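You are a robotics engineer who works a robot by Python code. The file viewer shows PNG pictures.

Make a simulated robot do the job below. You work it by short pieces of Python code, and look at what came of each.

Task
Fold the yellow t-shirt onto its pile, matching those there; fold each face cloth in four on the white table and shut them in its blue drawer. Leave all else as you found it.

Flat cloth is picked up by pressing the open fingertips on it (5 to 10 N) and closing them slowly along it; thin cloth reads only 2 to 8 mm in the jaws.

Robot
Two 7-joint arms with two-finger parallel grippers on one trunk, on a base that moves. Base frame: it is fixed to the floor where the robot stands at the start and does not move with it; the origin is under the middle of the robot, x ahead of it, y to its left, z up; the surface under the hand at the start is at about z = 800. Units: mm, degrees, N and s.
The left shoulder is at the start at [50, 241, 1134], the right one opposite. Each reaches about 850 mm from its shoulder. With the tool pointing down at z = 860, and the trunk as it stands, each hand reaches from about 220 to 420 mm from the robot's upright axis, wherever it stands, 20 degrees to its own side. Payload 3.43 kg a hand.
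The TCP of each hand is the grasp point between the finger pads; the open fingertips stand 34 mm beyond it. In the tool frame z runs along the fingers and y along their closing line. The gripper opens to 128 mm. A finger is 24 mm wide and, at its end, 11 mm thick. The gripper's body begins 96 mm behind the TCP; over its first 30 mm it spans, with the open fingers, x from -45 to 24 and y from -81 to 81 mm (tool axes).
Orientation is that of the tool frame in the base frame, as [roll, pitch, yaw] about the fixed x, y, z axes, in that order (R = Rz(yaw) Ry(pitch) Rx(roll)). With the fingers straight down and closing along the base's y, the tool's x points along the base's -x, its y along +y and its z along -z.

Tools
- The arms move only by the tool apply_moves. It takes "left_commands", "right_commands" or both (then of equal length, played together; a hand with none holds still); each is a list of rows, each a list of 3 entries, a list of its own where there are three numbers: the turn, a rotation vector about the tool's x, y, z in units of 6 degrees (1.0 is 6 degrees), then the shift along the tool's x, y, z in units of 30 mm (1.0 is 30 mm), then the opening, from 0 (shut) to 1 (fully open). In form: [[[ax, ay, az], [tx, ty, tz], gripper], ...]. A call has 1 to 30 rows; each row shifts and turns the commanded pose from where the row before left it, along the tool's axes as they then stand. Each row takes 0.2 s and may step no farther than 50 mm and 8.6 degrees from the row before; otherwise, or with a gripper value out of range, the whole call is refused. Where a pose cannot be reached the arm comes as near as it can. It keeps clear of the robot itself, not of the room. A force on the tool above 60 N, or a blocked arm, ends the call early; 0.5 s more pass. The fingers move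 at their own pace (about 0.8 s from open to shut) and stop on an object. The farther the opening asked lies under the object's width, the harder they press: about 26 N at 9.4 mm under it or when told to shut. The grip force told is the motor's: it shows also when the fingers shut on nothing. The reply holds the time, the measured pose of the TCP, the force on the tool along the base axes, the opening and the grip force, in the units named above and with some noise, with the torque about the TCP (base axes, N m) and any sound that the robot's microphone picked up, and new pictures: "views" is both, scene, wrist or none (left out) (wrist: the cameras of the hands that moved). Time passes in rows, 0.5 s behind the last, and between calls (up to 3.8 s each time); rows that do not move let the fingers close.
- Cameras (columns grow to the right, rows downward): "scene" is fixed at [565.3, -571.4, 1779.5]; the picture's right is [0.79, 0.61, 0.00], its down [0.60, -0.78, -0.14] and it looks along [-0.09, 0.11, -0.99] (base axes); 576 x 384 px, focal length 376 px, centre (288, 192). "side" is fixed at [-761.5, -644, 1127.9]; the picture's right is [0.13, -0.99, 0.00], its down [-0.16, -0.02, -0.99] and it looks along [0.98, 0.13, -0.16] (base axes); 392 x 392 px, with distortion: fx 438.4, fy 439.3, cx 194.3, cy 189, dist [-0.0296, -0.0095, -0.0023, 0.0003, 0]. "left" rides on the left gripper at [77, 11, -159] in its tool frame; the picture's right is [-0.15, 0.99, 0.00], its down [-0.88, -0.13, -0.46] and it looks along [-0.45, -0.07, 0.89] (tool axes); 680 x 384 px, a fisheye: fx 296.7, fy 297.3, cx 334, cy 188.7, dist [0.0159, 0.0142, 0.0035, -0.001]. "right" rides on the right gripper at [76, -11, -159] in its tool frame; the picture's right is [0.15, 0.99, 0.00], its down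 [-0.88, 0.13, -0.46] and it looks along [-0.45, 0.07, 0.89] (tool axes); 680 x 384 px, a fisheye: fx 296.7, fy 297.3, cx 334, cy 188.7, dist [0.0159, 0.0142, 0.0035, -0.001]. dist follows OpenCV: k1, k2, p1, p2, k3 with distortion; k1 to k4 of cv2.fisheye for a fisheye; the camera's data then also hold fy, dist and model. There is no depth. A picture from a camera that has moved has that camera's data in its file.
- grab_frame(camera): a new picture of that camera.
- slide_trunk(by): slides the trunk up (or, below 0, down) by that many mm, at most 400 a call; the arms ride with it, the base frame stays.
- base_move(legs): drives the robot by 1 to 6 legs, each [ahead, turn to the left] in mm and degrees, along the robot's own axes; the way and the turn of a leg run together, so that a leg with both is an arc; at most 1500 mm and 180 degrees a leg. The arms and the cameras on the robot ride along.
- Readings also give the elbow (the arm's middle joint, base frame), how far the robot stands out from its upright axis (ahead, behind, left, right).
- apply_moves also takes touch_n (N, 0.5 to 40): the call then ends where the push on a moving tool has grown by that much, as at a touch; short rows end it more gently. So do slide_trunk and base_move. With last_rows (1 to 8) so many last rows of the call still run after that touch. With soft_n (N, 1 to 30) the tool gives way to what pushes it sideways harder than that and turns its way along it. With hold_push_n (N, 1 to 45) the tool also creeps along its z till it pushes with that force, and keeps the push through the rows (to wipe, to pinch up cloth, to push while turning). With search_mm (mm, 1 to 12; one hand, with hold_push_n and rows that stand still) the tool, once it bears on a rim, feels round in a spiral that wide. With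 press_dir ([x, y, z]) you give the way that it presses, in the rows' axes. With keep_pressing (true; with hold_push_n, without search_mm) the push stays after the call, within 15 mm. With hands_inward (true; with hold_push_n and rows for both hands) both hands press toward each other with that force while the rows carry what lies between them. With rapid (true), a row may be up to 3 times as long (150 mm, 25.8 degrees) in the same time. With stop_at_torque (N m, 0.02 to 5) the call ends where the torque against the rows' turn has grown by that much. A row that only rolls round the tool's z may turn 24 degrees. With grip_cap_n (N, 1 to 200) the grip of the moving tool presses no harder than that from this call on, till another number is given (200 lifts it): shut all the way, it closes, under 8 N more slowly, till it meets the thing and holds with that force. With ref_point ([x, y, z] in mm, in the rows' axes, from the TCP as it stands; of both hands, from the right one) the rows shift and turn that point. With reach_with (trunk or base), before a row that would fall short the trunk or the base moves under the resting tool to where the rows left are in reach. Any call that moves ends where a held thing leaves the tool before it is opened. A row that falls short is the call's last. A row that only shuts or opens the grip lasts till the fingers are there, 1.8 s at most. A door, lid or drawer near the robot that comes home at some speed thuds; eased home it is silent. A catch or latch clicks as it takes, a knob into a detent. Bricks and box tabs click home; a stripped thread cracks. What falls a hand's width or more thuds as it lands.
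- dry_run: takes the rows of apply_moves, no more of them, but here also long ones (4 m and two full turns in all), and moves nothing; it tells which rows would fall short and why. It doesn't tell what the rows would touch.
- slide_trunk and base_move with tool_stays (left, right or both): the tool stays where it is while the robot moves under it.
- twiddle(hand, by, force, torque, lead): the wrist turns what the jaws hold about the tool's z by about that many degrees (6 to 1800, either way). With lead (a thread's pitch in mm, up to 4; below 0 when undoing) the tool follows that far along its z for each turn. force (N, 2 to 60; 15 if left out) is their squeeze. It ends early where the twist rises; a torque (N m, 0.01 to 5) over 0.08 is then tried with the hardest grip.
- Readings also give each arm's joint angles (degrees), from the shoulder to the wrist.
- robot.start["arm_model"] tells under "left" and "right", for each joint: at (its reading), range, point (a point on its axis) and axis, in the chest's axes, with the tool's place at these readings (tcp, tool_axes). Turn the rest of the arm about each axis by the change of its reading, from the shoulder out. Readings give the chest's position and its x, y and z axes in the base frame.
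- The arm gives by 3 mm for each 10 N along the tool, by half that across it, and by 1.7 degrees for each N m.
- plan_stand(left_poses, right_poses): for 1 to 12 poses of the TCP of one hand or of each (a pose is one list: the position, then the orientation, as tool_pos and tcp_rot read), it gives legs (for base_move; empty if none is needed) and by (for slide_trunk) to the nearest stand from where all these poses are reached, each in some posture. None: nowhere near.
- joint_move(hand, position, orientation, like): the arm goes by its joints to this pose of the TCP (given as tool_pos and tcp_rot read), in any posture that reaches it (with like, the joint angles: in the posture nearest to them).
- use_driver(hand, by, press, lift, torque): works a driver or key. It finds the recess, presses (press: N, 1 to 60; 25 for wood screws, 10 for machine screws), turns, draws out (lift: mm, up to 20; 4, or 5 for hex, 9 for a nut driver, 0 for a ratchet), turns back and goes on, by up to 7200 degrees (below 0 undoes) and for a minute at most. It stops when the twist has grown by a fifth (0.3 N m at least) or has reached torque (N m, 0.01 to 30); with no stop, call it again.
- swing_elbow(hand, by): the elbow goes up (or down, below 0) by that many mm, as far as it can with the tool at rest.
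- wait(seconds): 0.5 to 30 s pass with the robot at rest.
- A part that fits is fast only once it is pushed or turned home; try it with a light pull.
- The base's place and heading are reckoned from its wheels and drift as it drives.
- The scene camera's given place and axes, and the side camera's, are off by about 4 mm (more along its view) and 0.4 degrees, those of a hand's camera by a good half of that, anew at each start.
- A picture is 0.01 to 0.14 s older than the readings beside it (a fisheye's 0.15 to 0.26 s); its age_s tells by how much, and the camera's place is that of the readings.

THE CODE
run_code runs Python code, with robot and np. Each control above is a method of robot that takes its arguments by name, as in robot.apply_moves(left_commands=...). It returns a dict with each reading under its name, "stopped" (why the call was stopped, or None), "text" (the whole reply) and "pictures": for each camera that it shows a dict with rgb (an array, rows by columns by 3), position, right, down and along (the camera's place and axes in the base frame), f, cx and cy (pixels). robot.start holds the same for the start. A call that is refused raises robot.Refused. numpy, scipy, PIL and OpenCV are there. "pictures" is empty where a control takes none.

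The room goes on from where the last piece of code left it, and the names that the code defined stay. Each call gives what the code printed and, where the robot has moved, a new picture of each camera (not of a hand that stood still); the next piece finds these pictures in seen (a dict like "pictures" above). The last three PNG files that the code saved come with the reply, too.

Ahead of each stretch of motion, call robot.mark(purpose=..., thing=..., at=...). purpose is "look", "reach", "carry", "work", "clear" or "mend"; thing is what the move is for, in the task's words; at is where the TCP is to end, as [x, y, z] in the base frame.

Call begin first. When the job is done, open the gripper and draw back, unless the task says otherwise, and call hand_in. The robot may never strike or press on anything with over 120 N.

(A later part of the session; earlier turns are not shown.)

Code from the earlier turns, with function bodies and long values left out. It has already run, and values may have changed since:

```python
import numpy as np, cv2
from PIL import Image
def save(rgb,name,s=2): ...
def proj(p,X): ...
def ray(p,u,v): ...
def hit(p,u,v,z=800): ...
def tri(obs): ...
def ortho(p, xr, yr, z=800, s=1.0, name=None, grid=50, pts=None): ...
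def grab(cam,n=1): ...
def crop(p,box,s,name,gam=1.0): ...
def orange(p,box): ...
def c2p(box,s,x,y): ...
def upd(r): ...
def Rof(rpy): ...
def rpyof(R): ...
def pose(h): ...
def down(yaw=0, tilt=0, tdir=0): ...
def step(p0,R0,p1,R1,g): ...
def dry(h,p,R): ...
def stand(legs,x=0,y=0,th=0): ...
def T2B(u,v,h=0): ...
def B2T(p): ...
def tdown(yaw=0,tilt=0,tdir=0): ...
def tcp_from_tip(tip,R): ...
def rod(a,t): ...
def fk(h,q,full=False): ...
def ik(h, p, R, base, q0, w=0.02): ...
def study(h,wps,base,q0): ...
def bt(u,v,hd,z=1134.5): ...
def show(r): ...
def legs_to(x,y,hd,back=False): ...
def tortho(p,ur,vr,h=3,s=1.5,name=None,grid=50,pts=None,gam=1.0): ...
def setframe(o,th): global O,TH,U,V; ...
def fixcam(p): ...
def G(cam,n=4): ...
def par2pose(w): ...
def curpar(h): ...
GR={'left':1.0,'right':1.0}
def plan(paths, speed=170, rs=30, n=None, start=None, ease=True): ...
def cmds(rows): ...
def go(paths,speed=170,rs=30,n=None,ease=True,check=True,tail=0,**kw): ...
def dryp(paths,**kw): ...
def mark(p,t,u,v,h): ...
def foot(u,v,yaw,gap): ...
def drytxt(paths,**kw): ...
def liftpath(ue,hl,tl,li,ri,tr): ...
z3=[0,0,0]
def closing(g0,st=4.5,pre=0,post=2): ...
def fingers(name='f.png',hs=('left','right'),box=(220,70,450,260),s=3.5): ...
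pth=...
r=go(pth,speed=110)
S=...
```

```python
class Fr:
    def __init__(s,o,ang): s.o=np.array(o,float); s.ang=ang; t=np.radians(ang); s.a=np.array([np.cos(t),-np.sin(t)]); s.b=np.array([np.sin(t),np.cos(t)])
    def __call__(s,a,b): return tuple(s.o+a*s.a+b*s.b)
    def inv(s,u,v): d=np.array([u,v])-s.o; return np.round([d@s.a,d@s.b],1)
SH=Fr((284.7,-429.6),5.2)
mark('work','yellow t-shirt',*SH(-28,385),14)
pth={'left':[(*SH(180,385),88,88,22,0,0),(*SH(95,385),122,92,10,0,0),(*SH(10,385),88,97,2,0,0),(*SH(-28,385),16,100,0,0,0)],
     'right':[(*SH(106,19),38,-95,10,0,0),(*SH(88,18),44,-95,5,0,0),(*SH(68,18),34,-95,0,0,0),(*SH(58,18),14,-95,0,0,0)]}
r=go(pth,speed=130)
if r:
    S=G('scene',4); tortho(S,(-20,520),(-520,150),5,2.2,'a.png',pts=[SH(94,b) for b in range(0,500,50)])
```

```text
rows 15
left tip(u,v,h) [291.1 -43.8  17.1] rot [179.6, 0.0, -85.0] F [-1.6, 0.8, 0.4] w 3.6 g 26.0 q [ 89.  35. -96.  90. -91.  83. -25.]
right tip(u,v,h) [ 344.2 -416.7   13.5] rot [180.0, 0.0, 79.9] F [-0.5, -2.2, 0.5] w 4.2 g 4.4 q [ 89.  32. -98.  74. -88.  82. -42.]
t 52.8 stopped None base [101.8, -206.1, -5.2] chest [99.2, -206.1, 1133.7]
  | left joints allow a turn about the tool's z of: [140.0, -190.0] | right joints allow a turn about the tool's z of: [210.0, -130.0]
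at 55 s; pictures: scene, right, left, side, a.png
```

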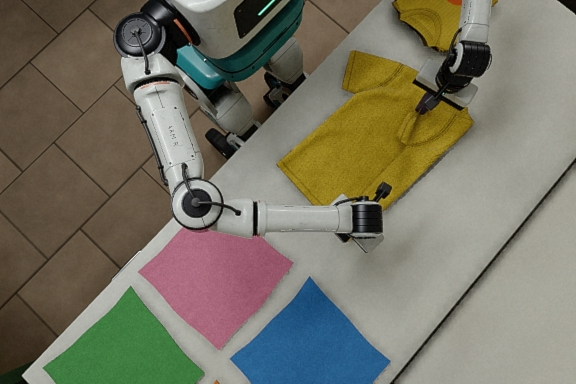

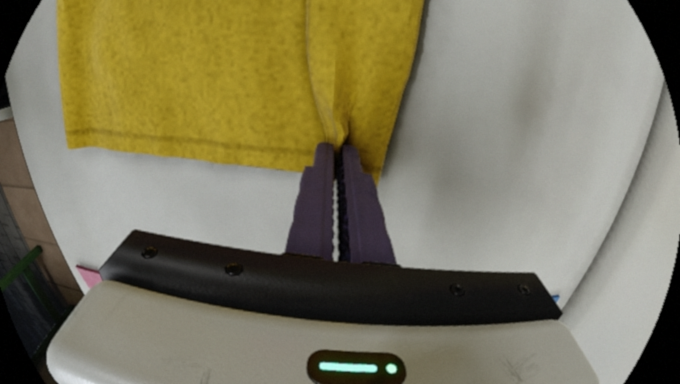

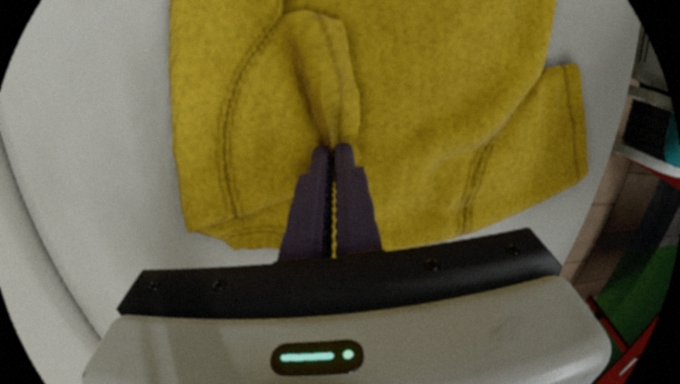

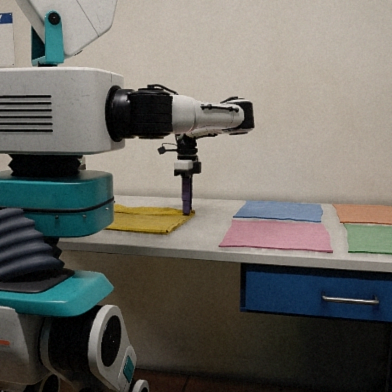

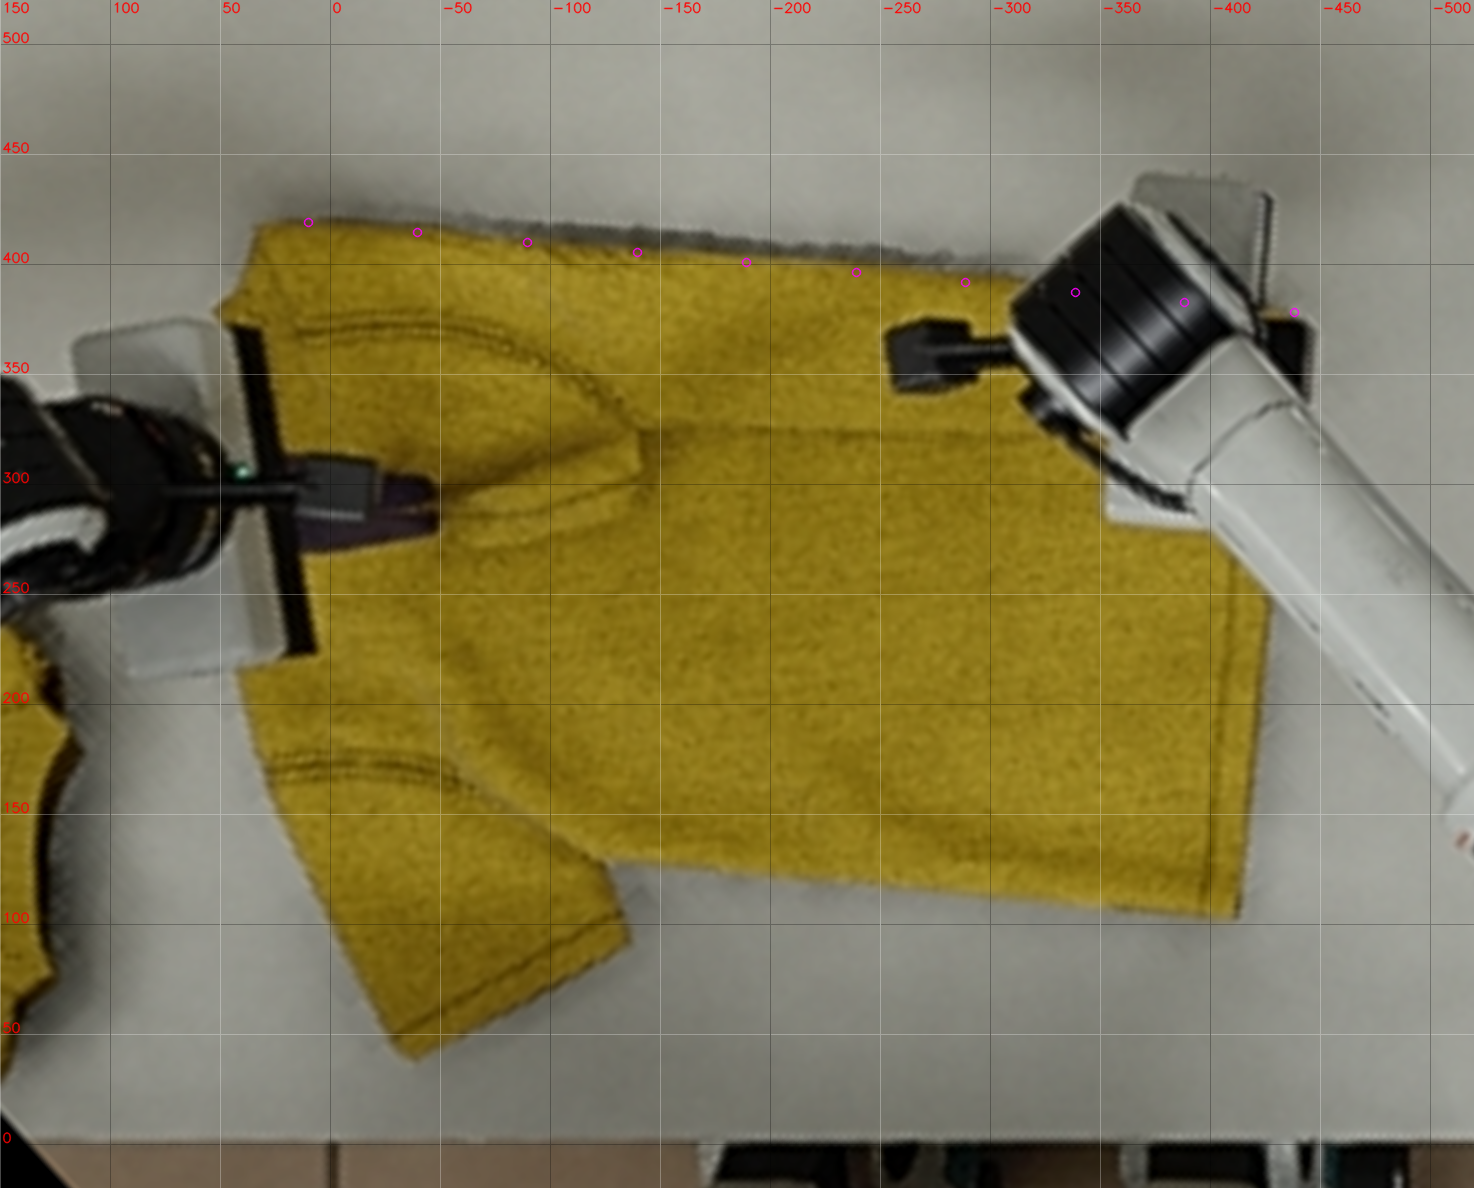

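```python
Rp=G('right');Lp=G('left')
a=tortho(Rp,(80,440),(-470,-250),5,2.6,None,25,[SH(94,b) for b in range(0,500,50)]); b=tortho(Lp,(80,440),(-200,100),5,2.6,None,25,[SH(94,b) for b in range(0,500,50)])
Image.fromarray(np.hstack([b,a])).save('a.png')
```

```text
at 56 s; pictures: a.png
```

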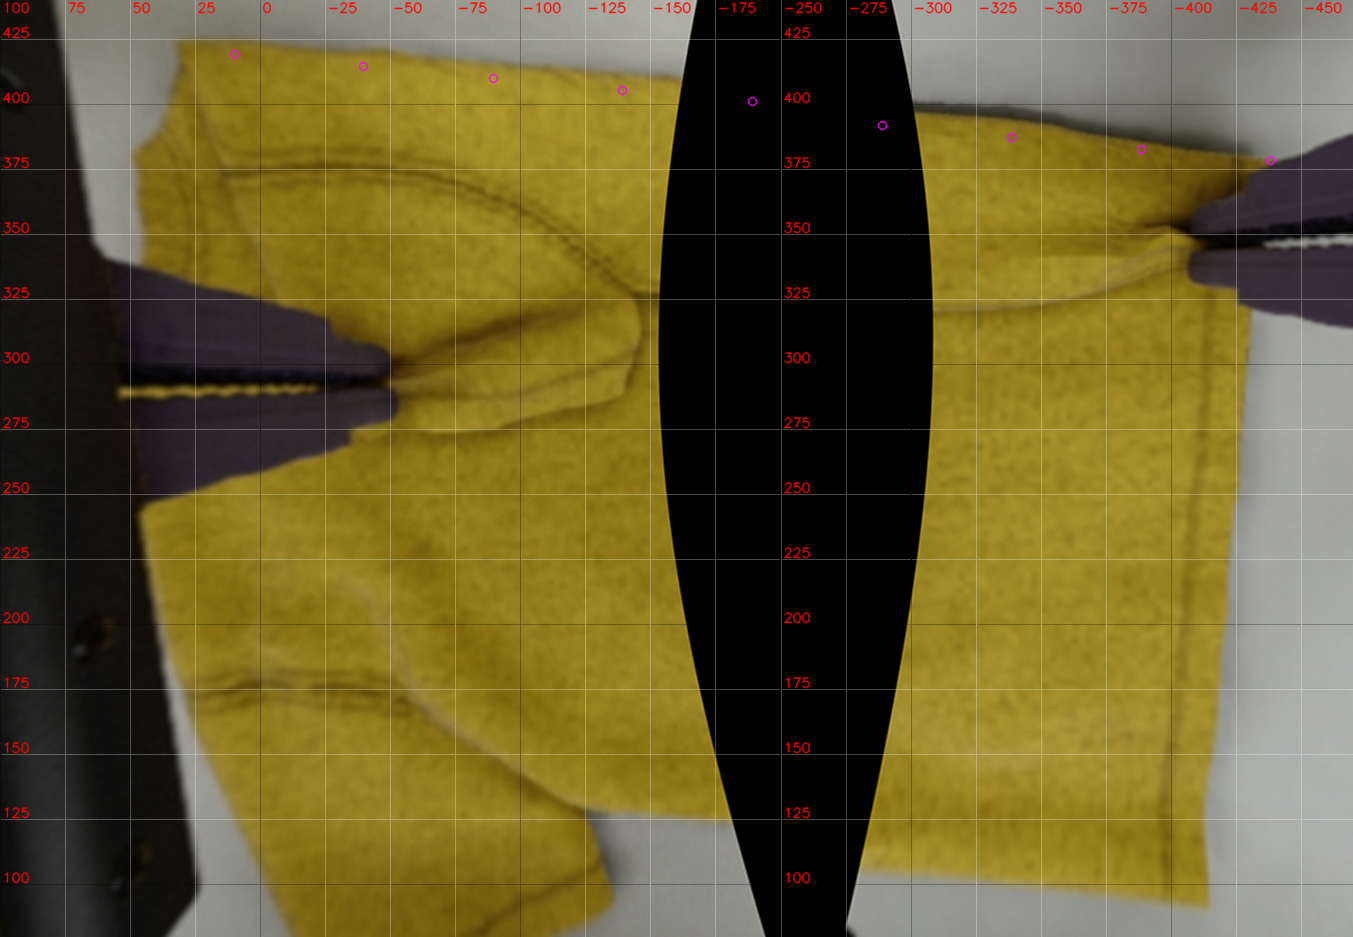

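```python
def seq(paths):
    # one row per waypoint
    rows={}
    for h,w in paths.items():
        ps=[pose(h)]+[par2pose(x) for x in w]
        rows[h]=[step(*ps[i],*ps[i+1],np.clip(w[i][6]/128,0,1)) for i in range(len(w))]
    return rows
def run(rows,check=True,**kw):
    N=len(next(iter(rows.values()))); assert N<=30,N
    if check:
        d=robot.dry_run(**cmds(rows))
        if 'every row is in reach' not in d['text']: print('NOT RUN:',d['text']); return None
    r=upd(robot.apply_moves(**cmds(rows),**kw))
    for h in rows: GR[h]=rows[h][-1][2]
    print('rows',N); show(r); return r
def chain(first,then,**kw):
    rows=seq(first); r2,_=plan(then,start={h:w[-1] for h,w in first.items()},**kw)
    return {h:rows[h]+r2[h] for h in rows}
mark('work','yellow t-shirt',*SH(-38,385),12)
r=run(seq({'left':[(*SH(-33,385),14,100,0,0,0),(*SH(-38,385),12,100,0,0,0)],'right':[(*SH(53,18),11,-95,0,0,0),(*SH(49,18),9,-95,0,0,0)]}))
mark('reach','yellow t-shirt',72,-33,40)
first={'left':[(*SH(-39,385),12,100,0,0,30),(*SH(-42,385),12,100,0,0,30),(*SH(-50,385),14,100,0,0,30),(*SH(-58,385),24,100,0,0,30)],
       'right':[(*SH(48,18),9,-95,0,0,30),(*SH(45,18),9,-95,0,0,30),(*SH(37,18),11,-95,0,0,30),(*SH(29,18),21,-95,0,0,30)]}
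then={'left':[(*SH(-110,385),60,100,0,0,30),(72,-34,40,100,0,0,30)],'right':[(*SH(-30,18),58,-95,0,0,30),(*SH(-165,16),40,-95,0,0,30)]}
r=run(chain(first,then,speed=170))
if r:
    S=G('scene',4); tortho(S,(-20,520),(-520,150),5,2.2,'a.png',pts=[SH(94,b) for b in range(0,500,50)])
    Rp=G('right');Lp=G('left')
    a=tortho(Lp,(0,200),(-150,50),3,4,None,25,foot(72,-34,100,30)); b=tortho(Rp,(50,250),(-500,-300),3,4,None,25,foot(*SH(-165,16),-95,30))
    Image.fromarray(np.hstack([a,b])).save('b.png')
```

```text
rows 2
left tip(u,v,h) [282.2 -42.1  11.6] rot [-179.9, 0.2, -84.5] F [-0.7, 0.5, -0.7] w 3.6 g 25.9 q [ 88.  36. -97.  93. -92.  82. -23.]
right tip(u,v,h) [ 335.5 -416.2    9.5] rot [179.9, 0.0, 79.9] F [-0.5, -1.7, 0.5] w 4.5 g 3.9 q [ 89.  33. -98.  77. -89.  81. -41.]
t 57.0 stopped None base [101.8, -206.1, -5.2] chest [99.3, -206.1, 1133.7]
  | left joints allow a turn about the tool's z of: [140.0, -190.0] | right joints allow a turn about the tool's z of: [210.0, -130.0]
rows 13
left tip(u,v,h) [ 71.3 -34.1  40.1] rot [-179.8, -0.2, -85.0] F [0.0, 0.6, 0.4] w 29.7 g 0.1 q [ 92.  54. -98. 142. -94.  85.   8.]
right tip(u,v,h) [ 120.9 -400.1   40.3] rot [180.0, 0.0, 80.4] F [-1.1, -2.5, 0.5] w 30.3 g 0.1 q [ 94.  52. -99. 131. -92.  84.  -7.]
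t 59.9 stopped None base [101.8, -206.1, -5.2] chest [99.2, -206.1, 1132.9]
  | left joints allow a turn about the tool's z of: [180.0, -160.0] | right joints allow a turn about the tool's z of: [180.0, -160.0]
at 60 s; pictures: scene, right, left, side, a.png, b.png
```

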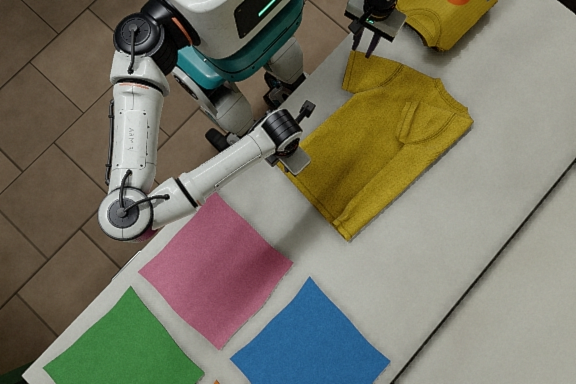

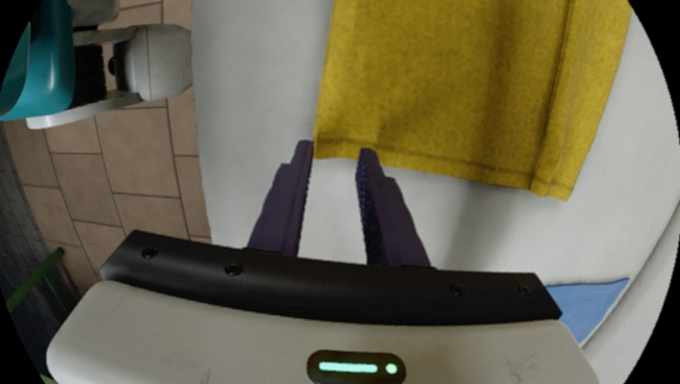

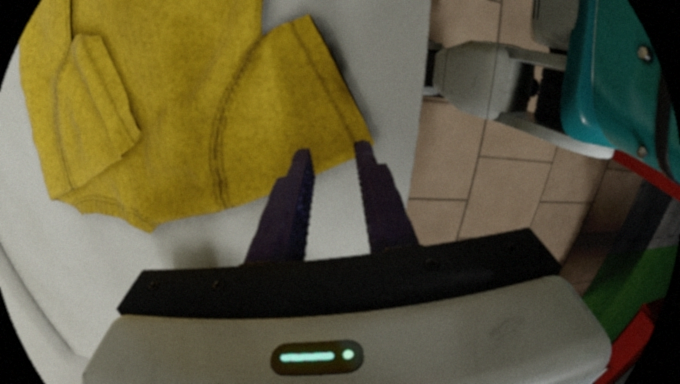

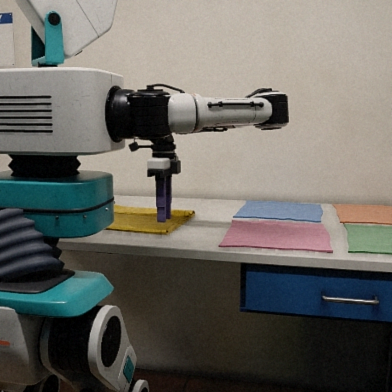

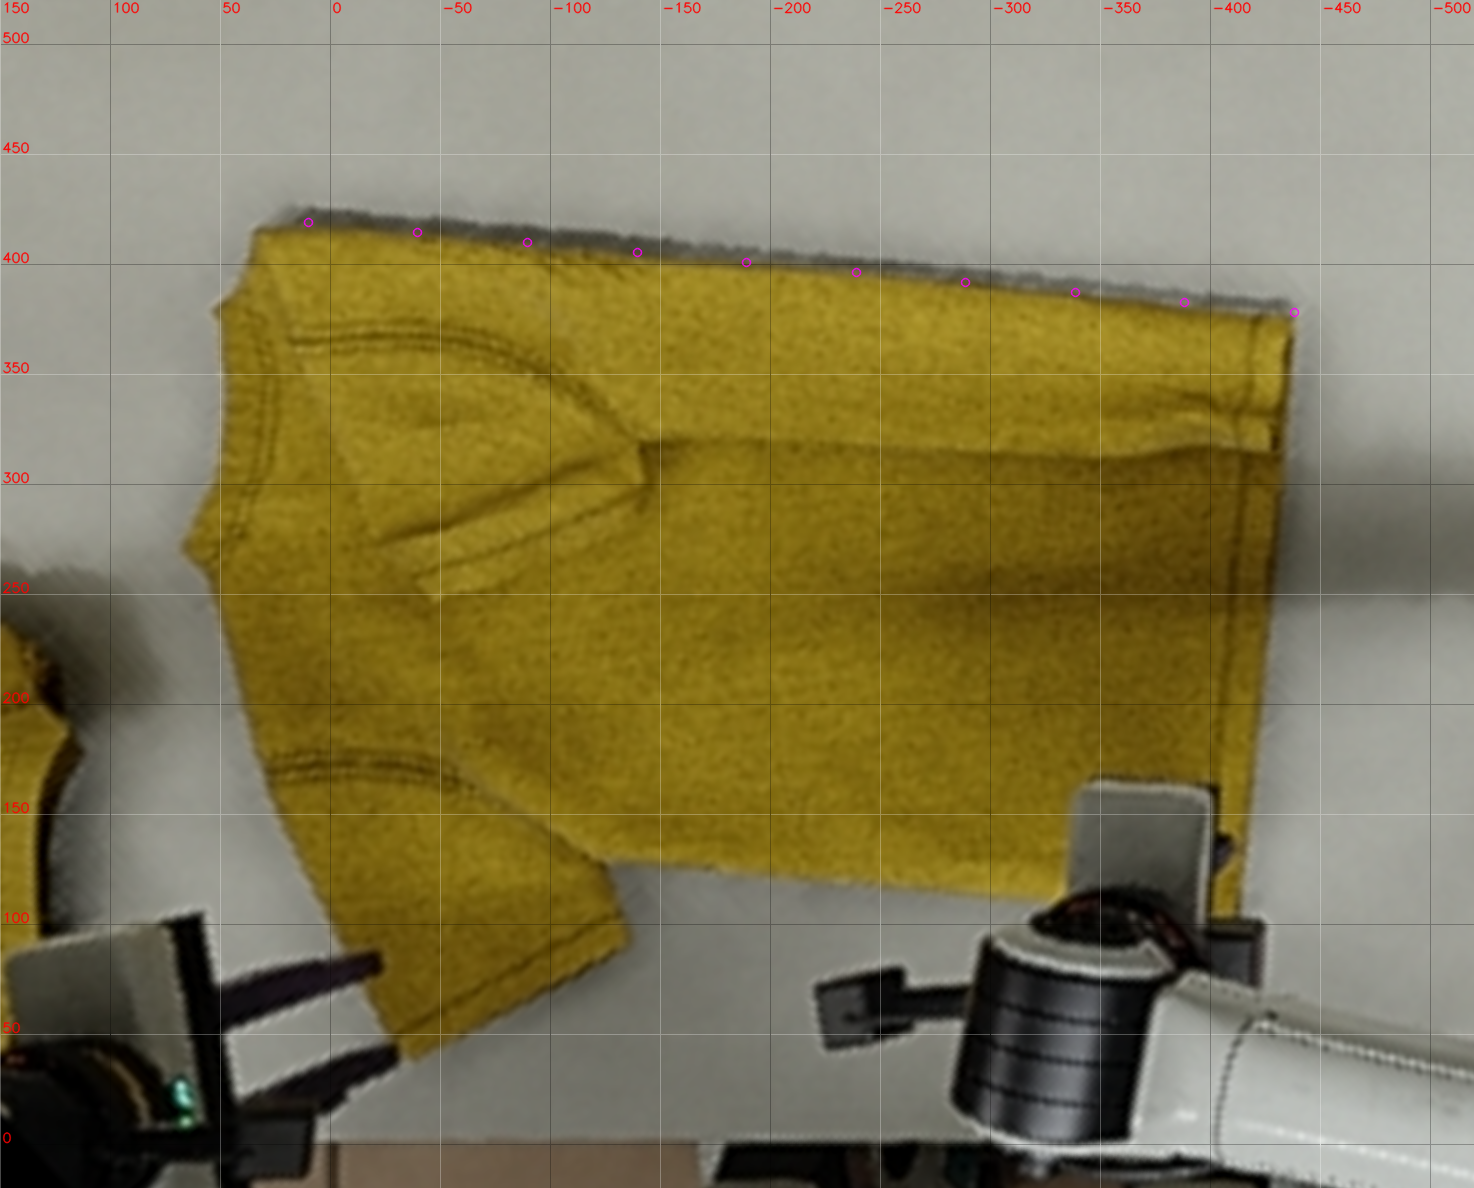

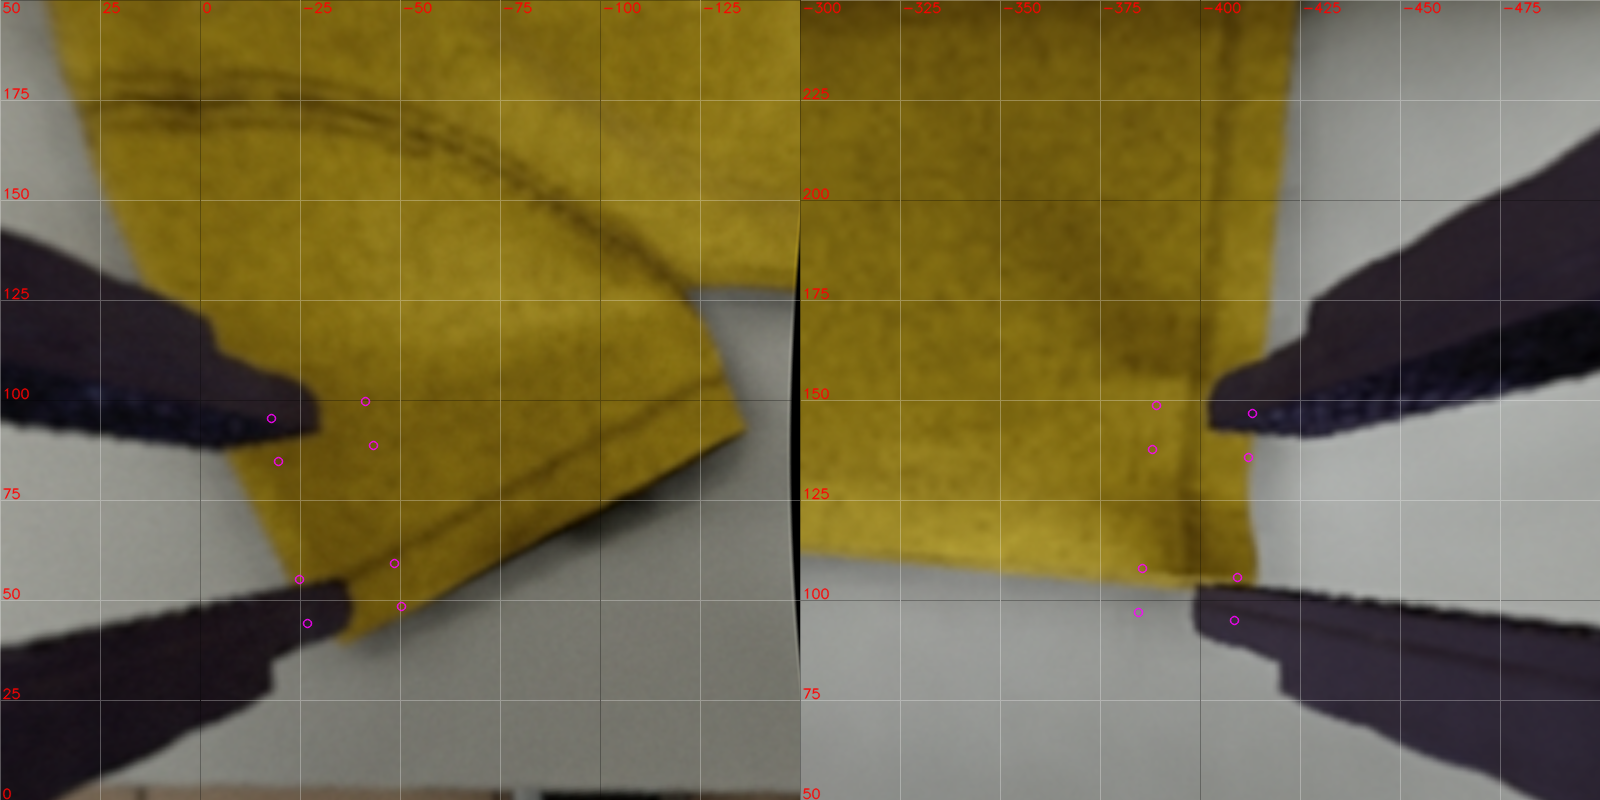

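```python
def pinch(hs,g0,F=7,pre=4,st=4.0,post=3):
    rows={}
    for h in hs:
        g=g0[h] if isinstance(g0,dict) else g0
        gm=max(g0.values()) if isinstance(g0,dict) else g0
        n=max(1,int(round((gm-10)/st)))
        gs=[g]*pre+list(np.linspace(g,10,n+1)[1:])+[0]*post
        rows[h]=[[z3,[0.004 if i>=pre else 0,0,0],float(x/128)] for i,x in enumerate(gs)]
    r=upd(robot.apply_moves(**cmds(rows),hold_push_n=F))
    for h in hs: GR[h]=0
    show(r); return r
mark('reach','yellow t-shirt',68,-34,0)
r=go({'left':[(68,-34,7,100,0,0,30)],'right':[(*SH(-164,19),7,-95,0,0,30)]},speed=70,n=4)
mark('work','yellow t-shirt',68,-34,0)
r=pinch(['left','right'],30)
fingers('b.png')
S=G('scene',4); tortho(S,(-20,520),(-520,150),5,2.2,'a.png',pts=[SH(92,b) for b in range(0,500,50)])
```

```text
rows 4
left tip(u,v,h) [ 68.3 -33.8   6.9] rot [-179.9, -0.2, -85.0] F [-1.0, 0.3, 0.1] w 29.7 g 0.1 q [  87.   53. -102.  141. -102.   82.    9.]
right tip(u,v,h) [ 123.4 -395.4    7. ] rot [-179.8, 0.1, 80.4] F [-2.4, -1.2, 0.0] w 30.3 g 0.0 q [  89.   51. -101.  129.  -98.   81.   -6.]
t 61.2 stopped None base [101.8, -206.1, -5.2] chest [99.2, -206.1, 1132.9]
  | left joints allow a turn about the tool's z of: [180.0, -160.0] | right joints allow a turn about the tool's z of: [180.0, -160.0]
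left tip(u,v,h) [ 68.2 -34.5   2.6] rot [-179.8, 0.0, -84.7] F [-0.1, 0.2, 7.7] w 3.6 g 3.6 q [  86.   53. -102.  141. -103.   82.   10.]
right tip(u,v,h) [ 124.8 -394.7    2.4] rot [179.7, -0.1, 80.4] F [-0.7, -2.3, 5.2] w 3.6 g 9.4 q [  88.   50. -101.  129.  -99.   81.   -6.]
t 73.9 stopped None base [101.8, -206.1, -5.2] chest [98.6, -206.1, 1132.9]
  | left joints allow a turn about the tool's z of: [180.0, -160.0] | right joints allow a turn about the tool's z of: [180.0, -160.0]
at 74 s; pictures: scene, right, left, side, b.png, a.png
```

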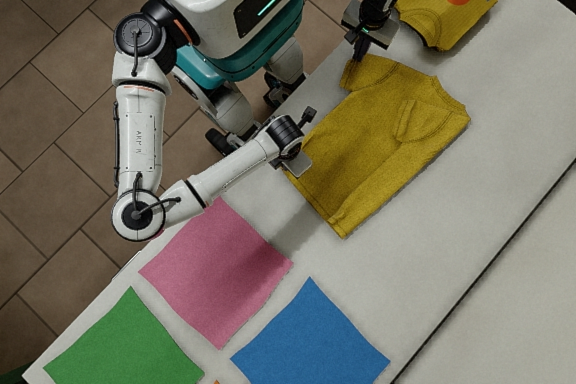

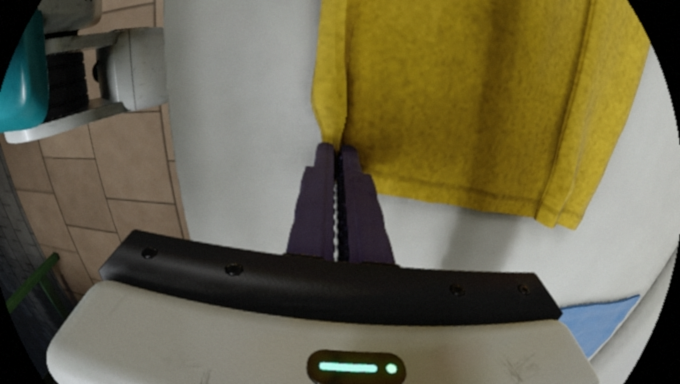

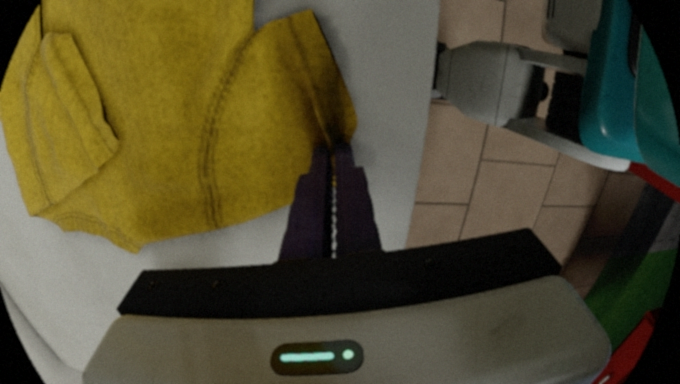

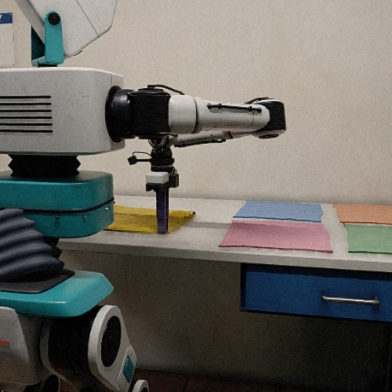

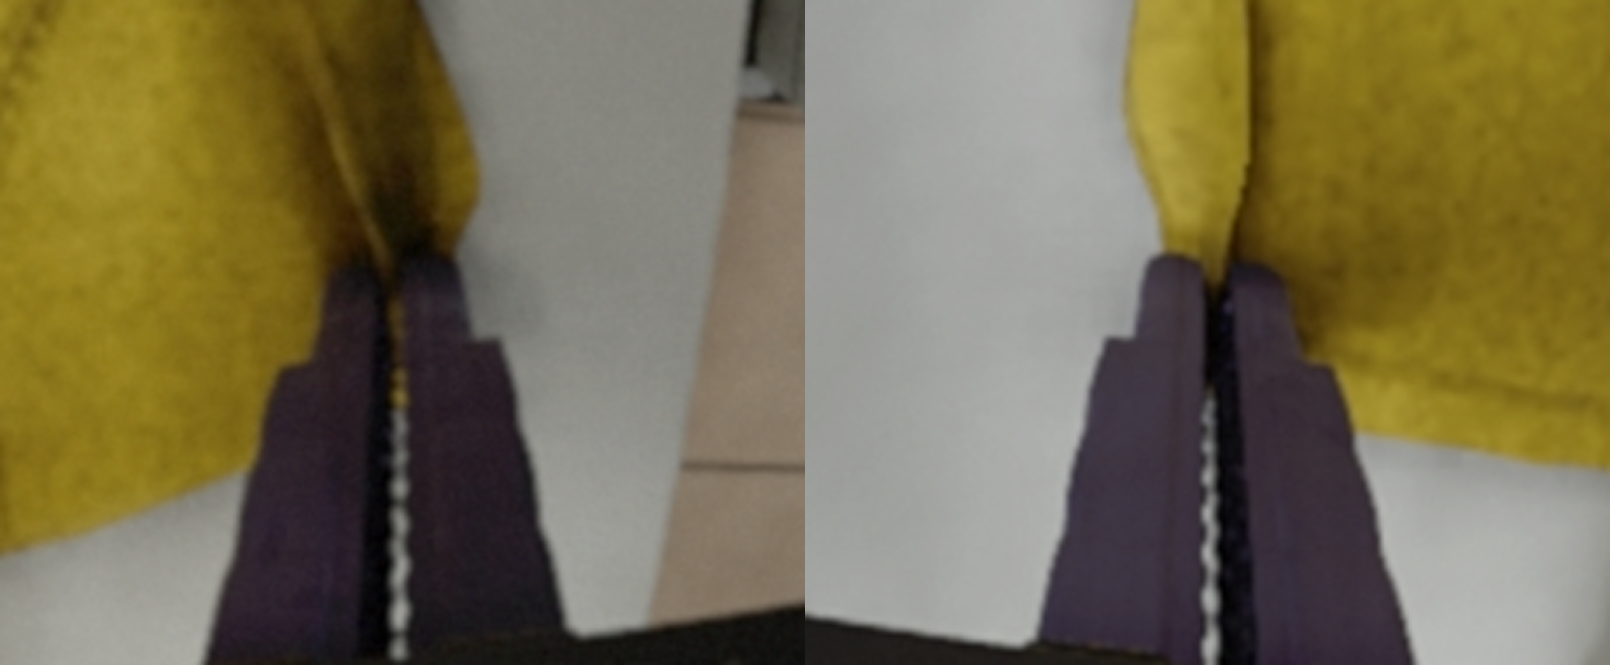

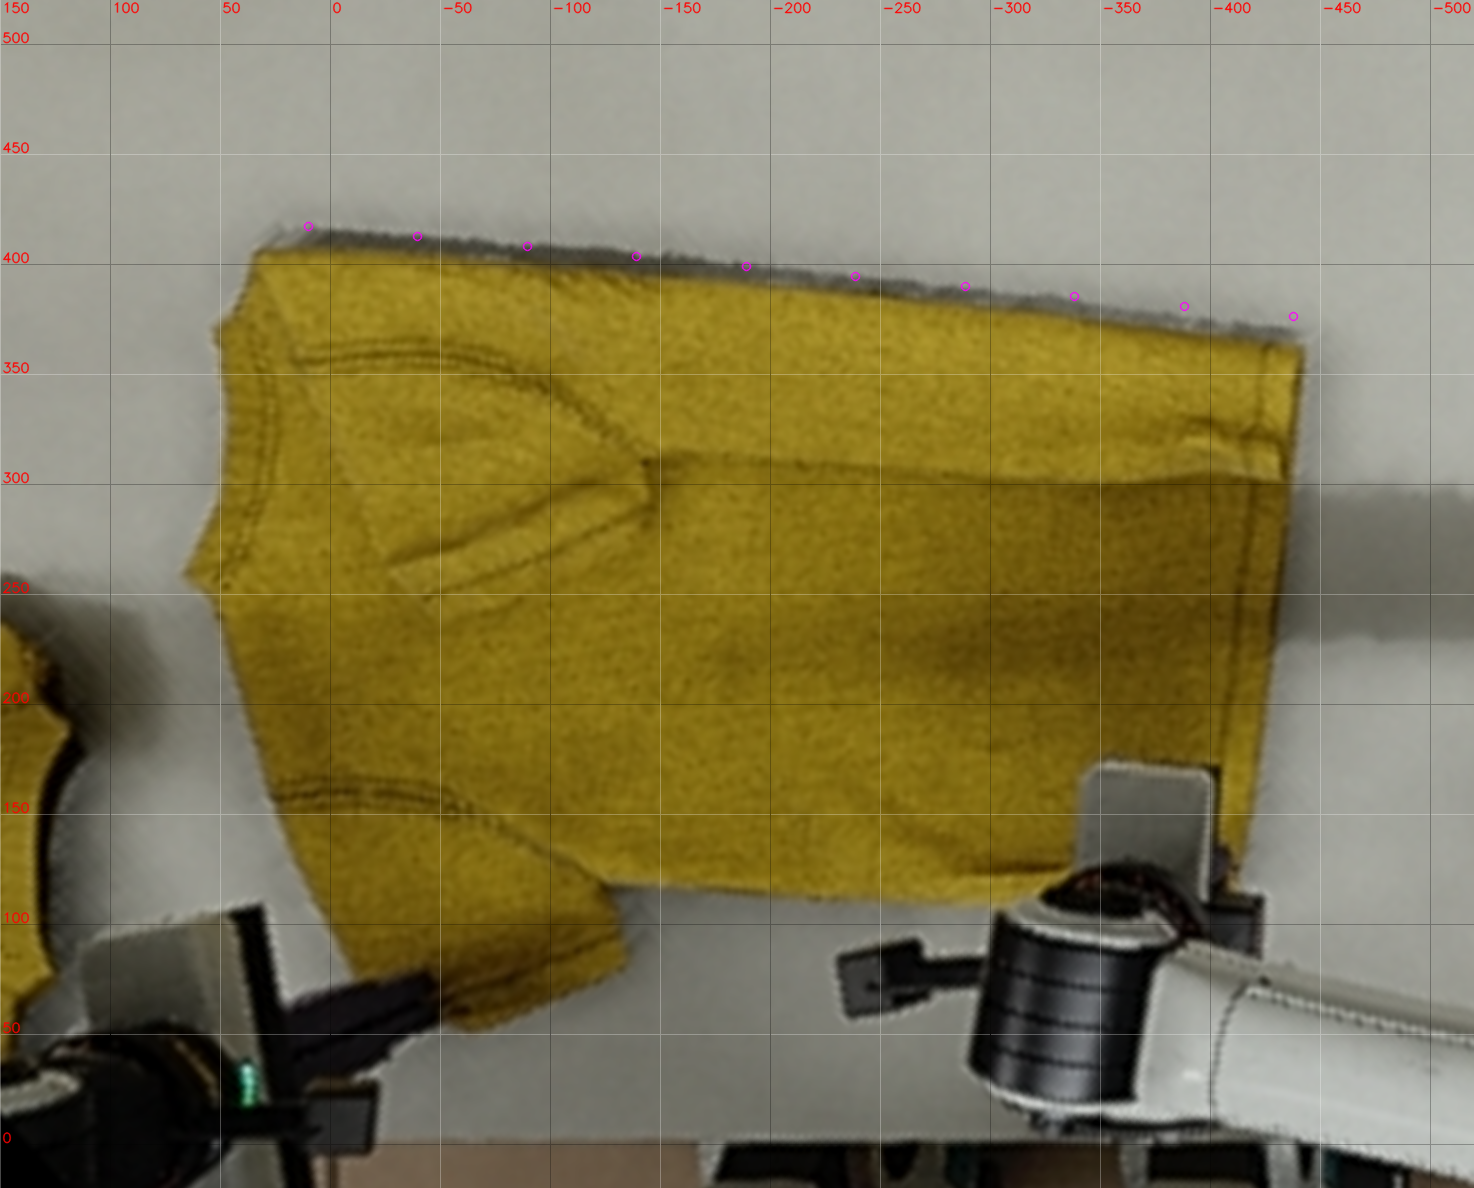

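```python
SH=Fr((272.3,-430),5.2)
mark('work','yellow t-shirt',*SH(30,376),22)
pth={'left':[(*SH(-225,376),45,98,0,0,0),(*SH(-170,376),105,92,0,0,0),(*SH(-90,376),132,85,-4,0,0),(*SH(-5,376),95,78,-8,0,0),(*SH(30,376),24,74,-10,0,0)],
     'right':[(*SH(-143,21),22,-95,0,0,0),(*SH(-122,20),42,-95,-5,0,0),(*SH(-92,19),52,-95,-12,0,0),(*SH(-68,19),38,-95,-20,0,0),(*SH(-59,19),18,-95,-25,0,0)]}
r=go(pth,speed=130)
if r:
    pts=[SH(s*93,b) for b in range(0,500,50) for s in(1,-1)]
    S=G('scene',4); tortho(S,(80,480),(-520,150),6,2.2,'a.png',pts=pts)
    Rp=G('right');Lp=G('left')
    a=tortho(Rp,(120,440),(-470,-250),6,2.6,None,25,pts); b=tortho(Lp,(120,440),(-200,100),6,2.6,None,25,pts)
    Image.fromarray(np.hstack([b,a])).save('b.png')
```

```text
rows 17
left tip(u,v,h) [336.7 -58.2  19.8] rot [170.2, -2.9, -110.5] F [-1.4, 0.6, 1.7] w 2.1 g 26.0 q [ 86.  20. -93.  58. -84.  93. -67.]
right tip(u,v,h) [ 213.6 -406.2   13.9] rot [-155.0, 2.2, 80.8] F [-0.3, 0.3, 0.7] w 3.3 g 8.0 q [ 86.  32. -97.  78. -74.  98. -40.]
t 77.8 stopped None base [101.8, -206.1, -5.2] chest [99.2, -206.1, 1134.0]
  | left joints allow a turn about the tool's z of: [100.0, -240.0] | right joints allow a turn about the tool's z of: [230.0, -130.0]
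at 78 s; pictures: scene, right, left, side, a.png, b.png
```

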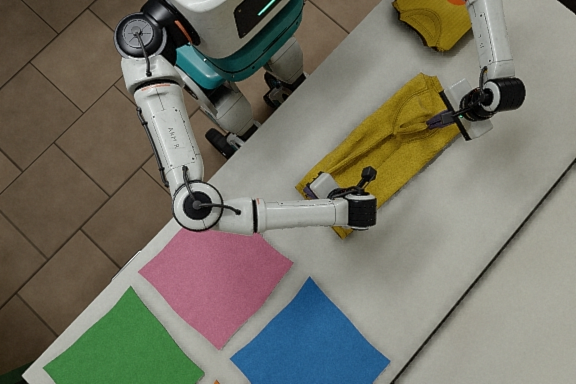

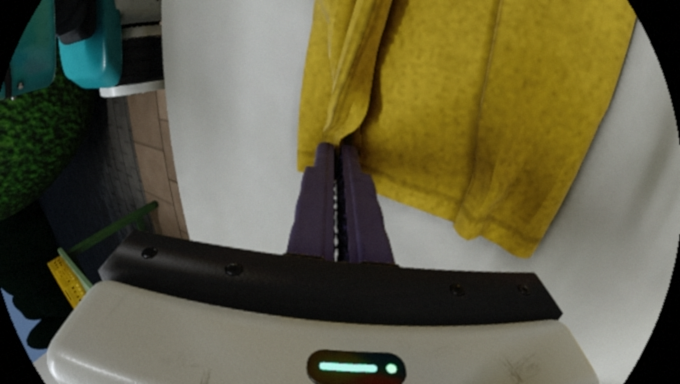

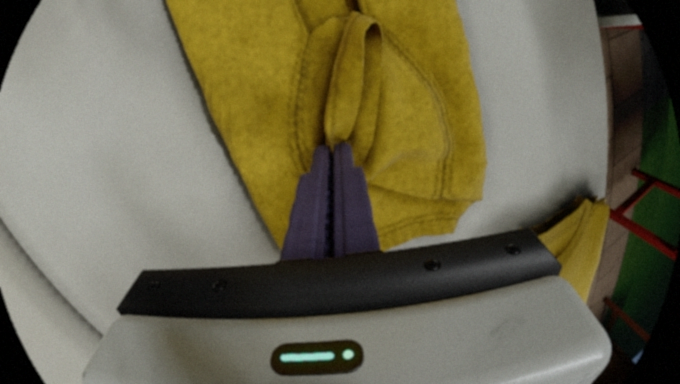

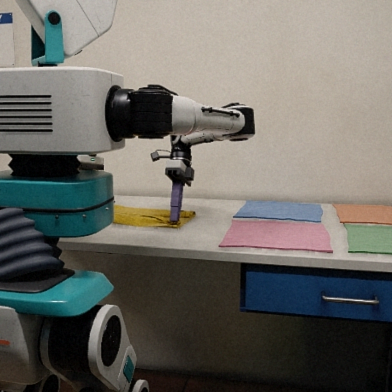

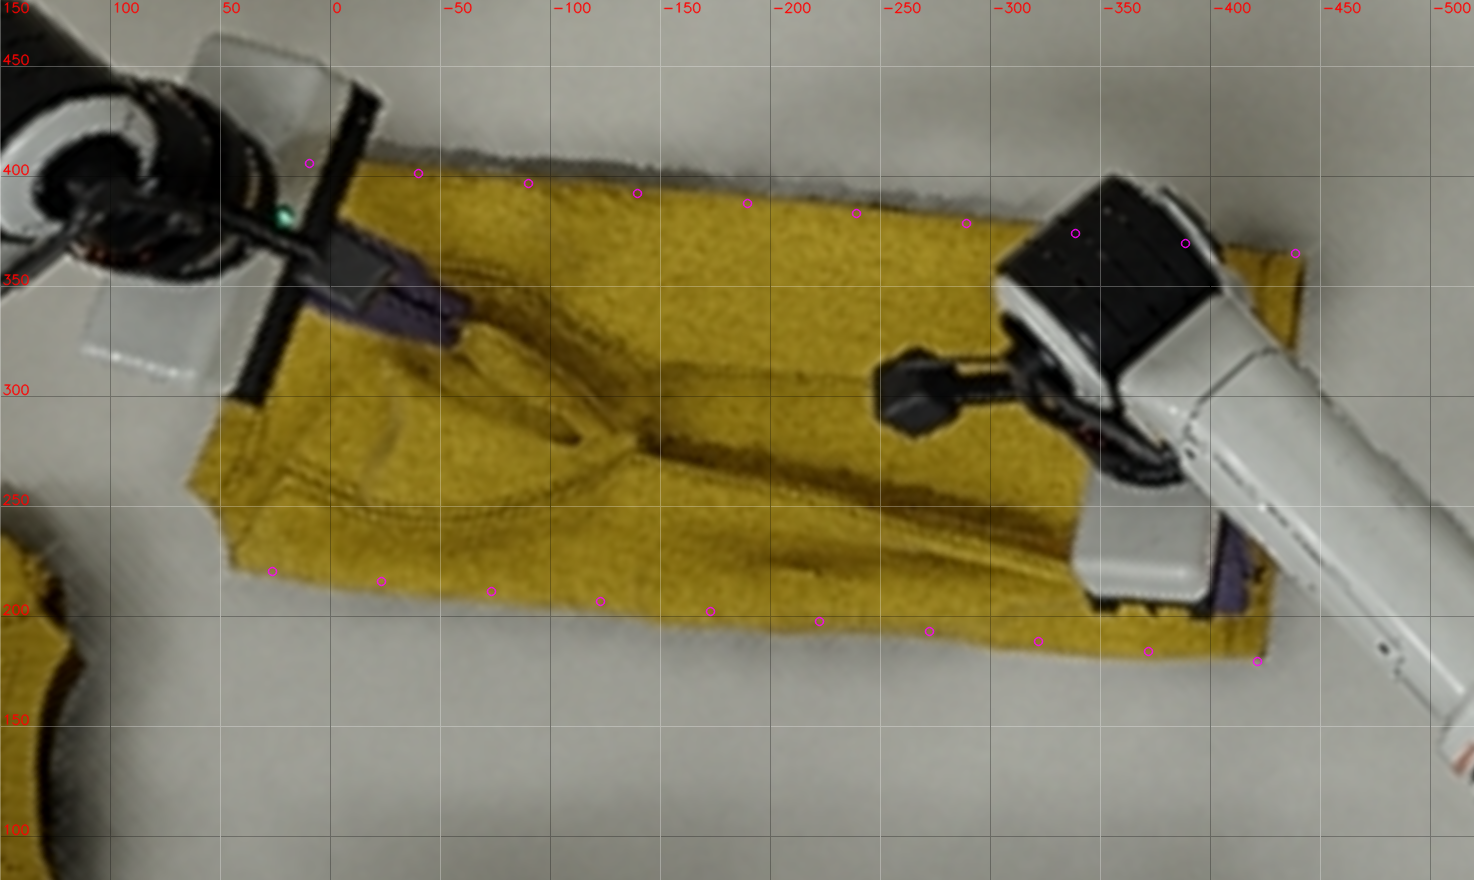

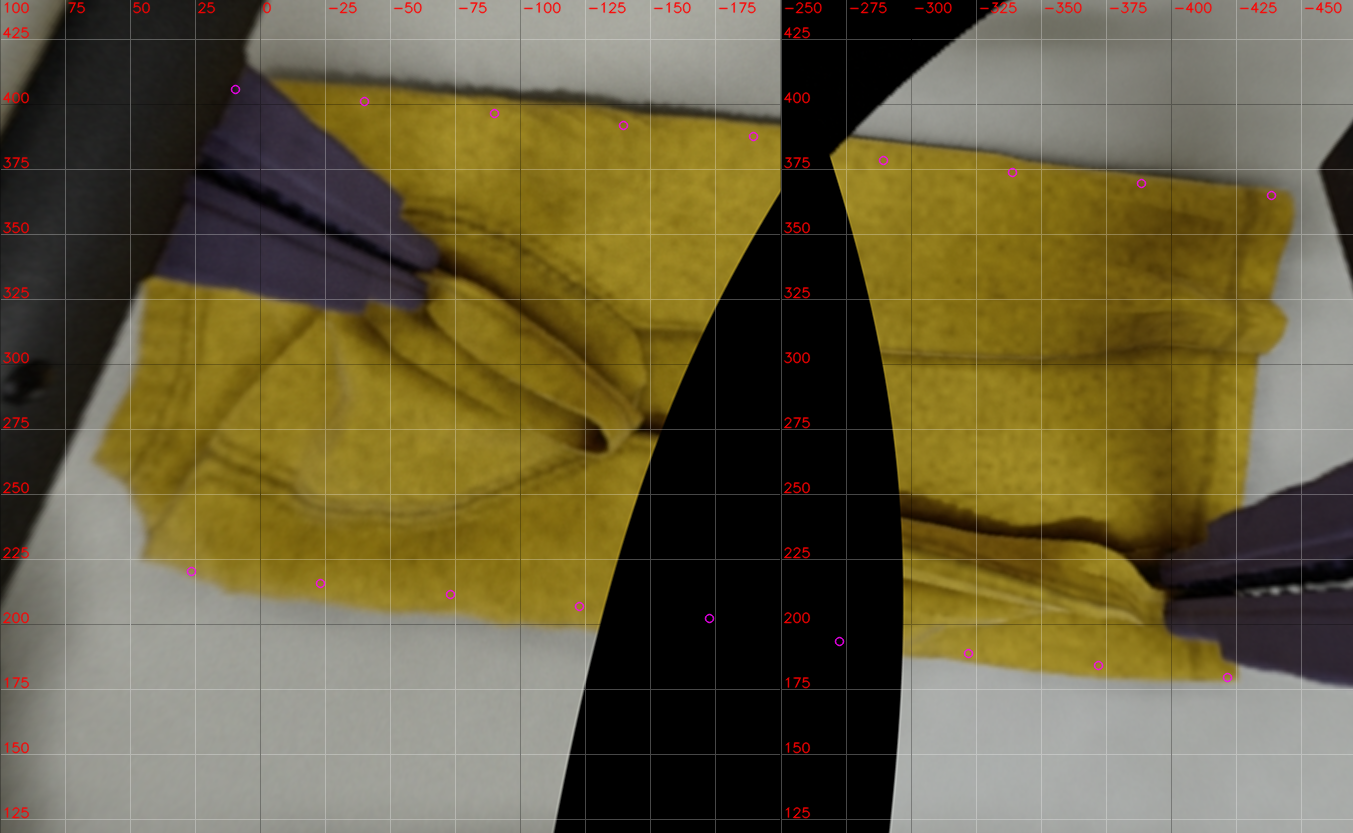

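```python
mark('work','yellow t-shirt',*SH(85,376),17)
first={'left':[(*SH(37,376),19,74,-9,0,0),(*SH(44,376),18,74,-7,0,0),(*SH(45,376),18,74,-4,0,24),(*SH(48,376),17,74,-1,0,24),(*SH(60,377),16,74,0,0,24),(*SH(74,378),16,74,0,0,24),(*SH(88,380),17,74,0,0,24),(*SH(96,381),28,74,3,0,24)],
       'right':[(*SH(-55,19),14,-95,-22,0,0),(*SH(-52,19),13,-95,-17,0,0),(*SH(-51,19),13,-95,-11,0,24),(*SH(-48,19),12,-95,-5,0,24),(*SH(-35,20),10,-95,0,0,24),(*SH(-20,21),10,-95,0,0,24),(*SH(-5,22),11,-95,0,0,24),(*SH(3,22),24,-95,0,0,24)]}
then={'left':[(*SH(90,420),60,60,5,0,30),(*SH(75,470),70,45,5,0,30)],'right':[(*SH(0,35),60,-90,0,0,30),(*SH(-20,70),80,-80,0,0,30)]}
r=run(chain(first,then,speed=150,rs=38))
if r:
    pts=[SH(s*93,b) for b in range(0,500,50) for s in(1,-1)]
    S=G('scene',4); tortho(S,(80,480),(-520,150),6,2.2,'a.png',pts=pts)
    Rp=G('right');Lp=G('left')
    a=tortho(Rp,(120,440),(-470,-150),6,2.6,None,25,pts); b=tortho(Lp,(120,440),(-200,100),6,2.6,None,25,pts)
    Image.fromarray(np.hstack([b,a])).save('b.png')
```

```text
rows 14
left tip(u,v,h) [389.6  31.2  70.4] rot [-176.6, 3.5, -139.6] F [-0.3, 0.5, -1.1] w 30.0 g 0.1 q [  92.   34.  -93.   69.  -91.   85. -100.]
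right tip(u,v,h) [ 259.5 -359.    79.7] rot [-179.8, 0.0, 94.7] F [-0.9, -2.5, 0.3] w 30.3 g 0.0 q [ 95.  34. -94.  97. -86.  89. -38.]
t 81.3 stopped None base [101.8, -206.1, -5.2] chest [99.3, -206.2, 1134.6]
  | left joints allow a turn about the tool's z of: [70.0, -270.0] | right joints allow a turn about the tool's z of: [210.0, -130.0]
at 81 s; pictures: scene, right, left, side, a.png, b.png
```

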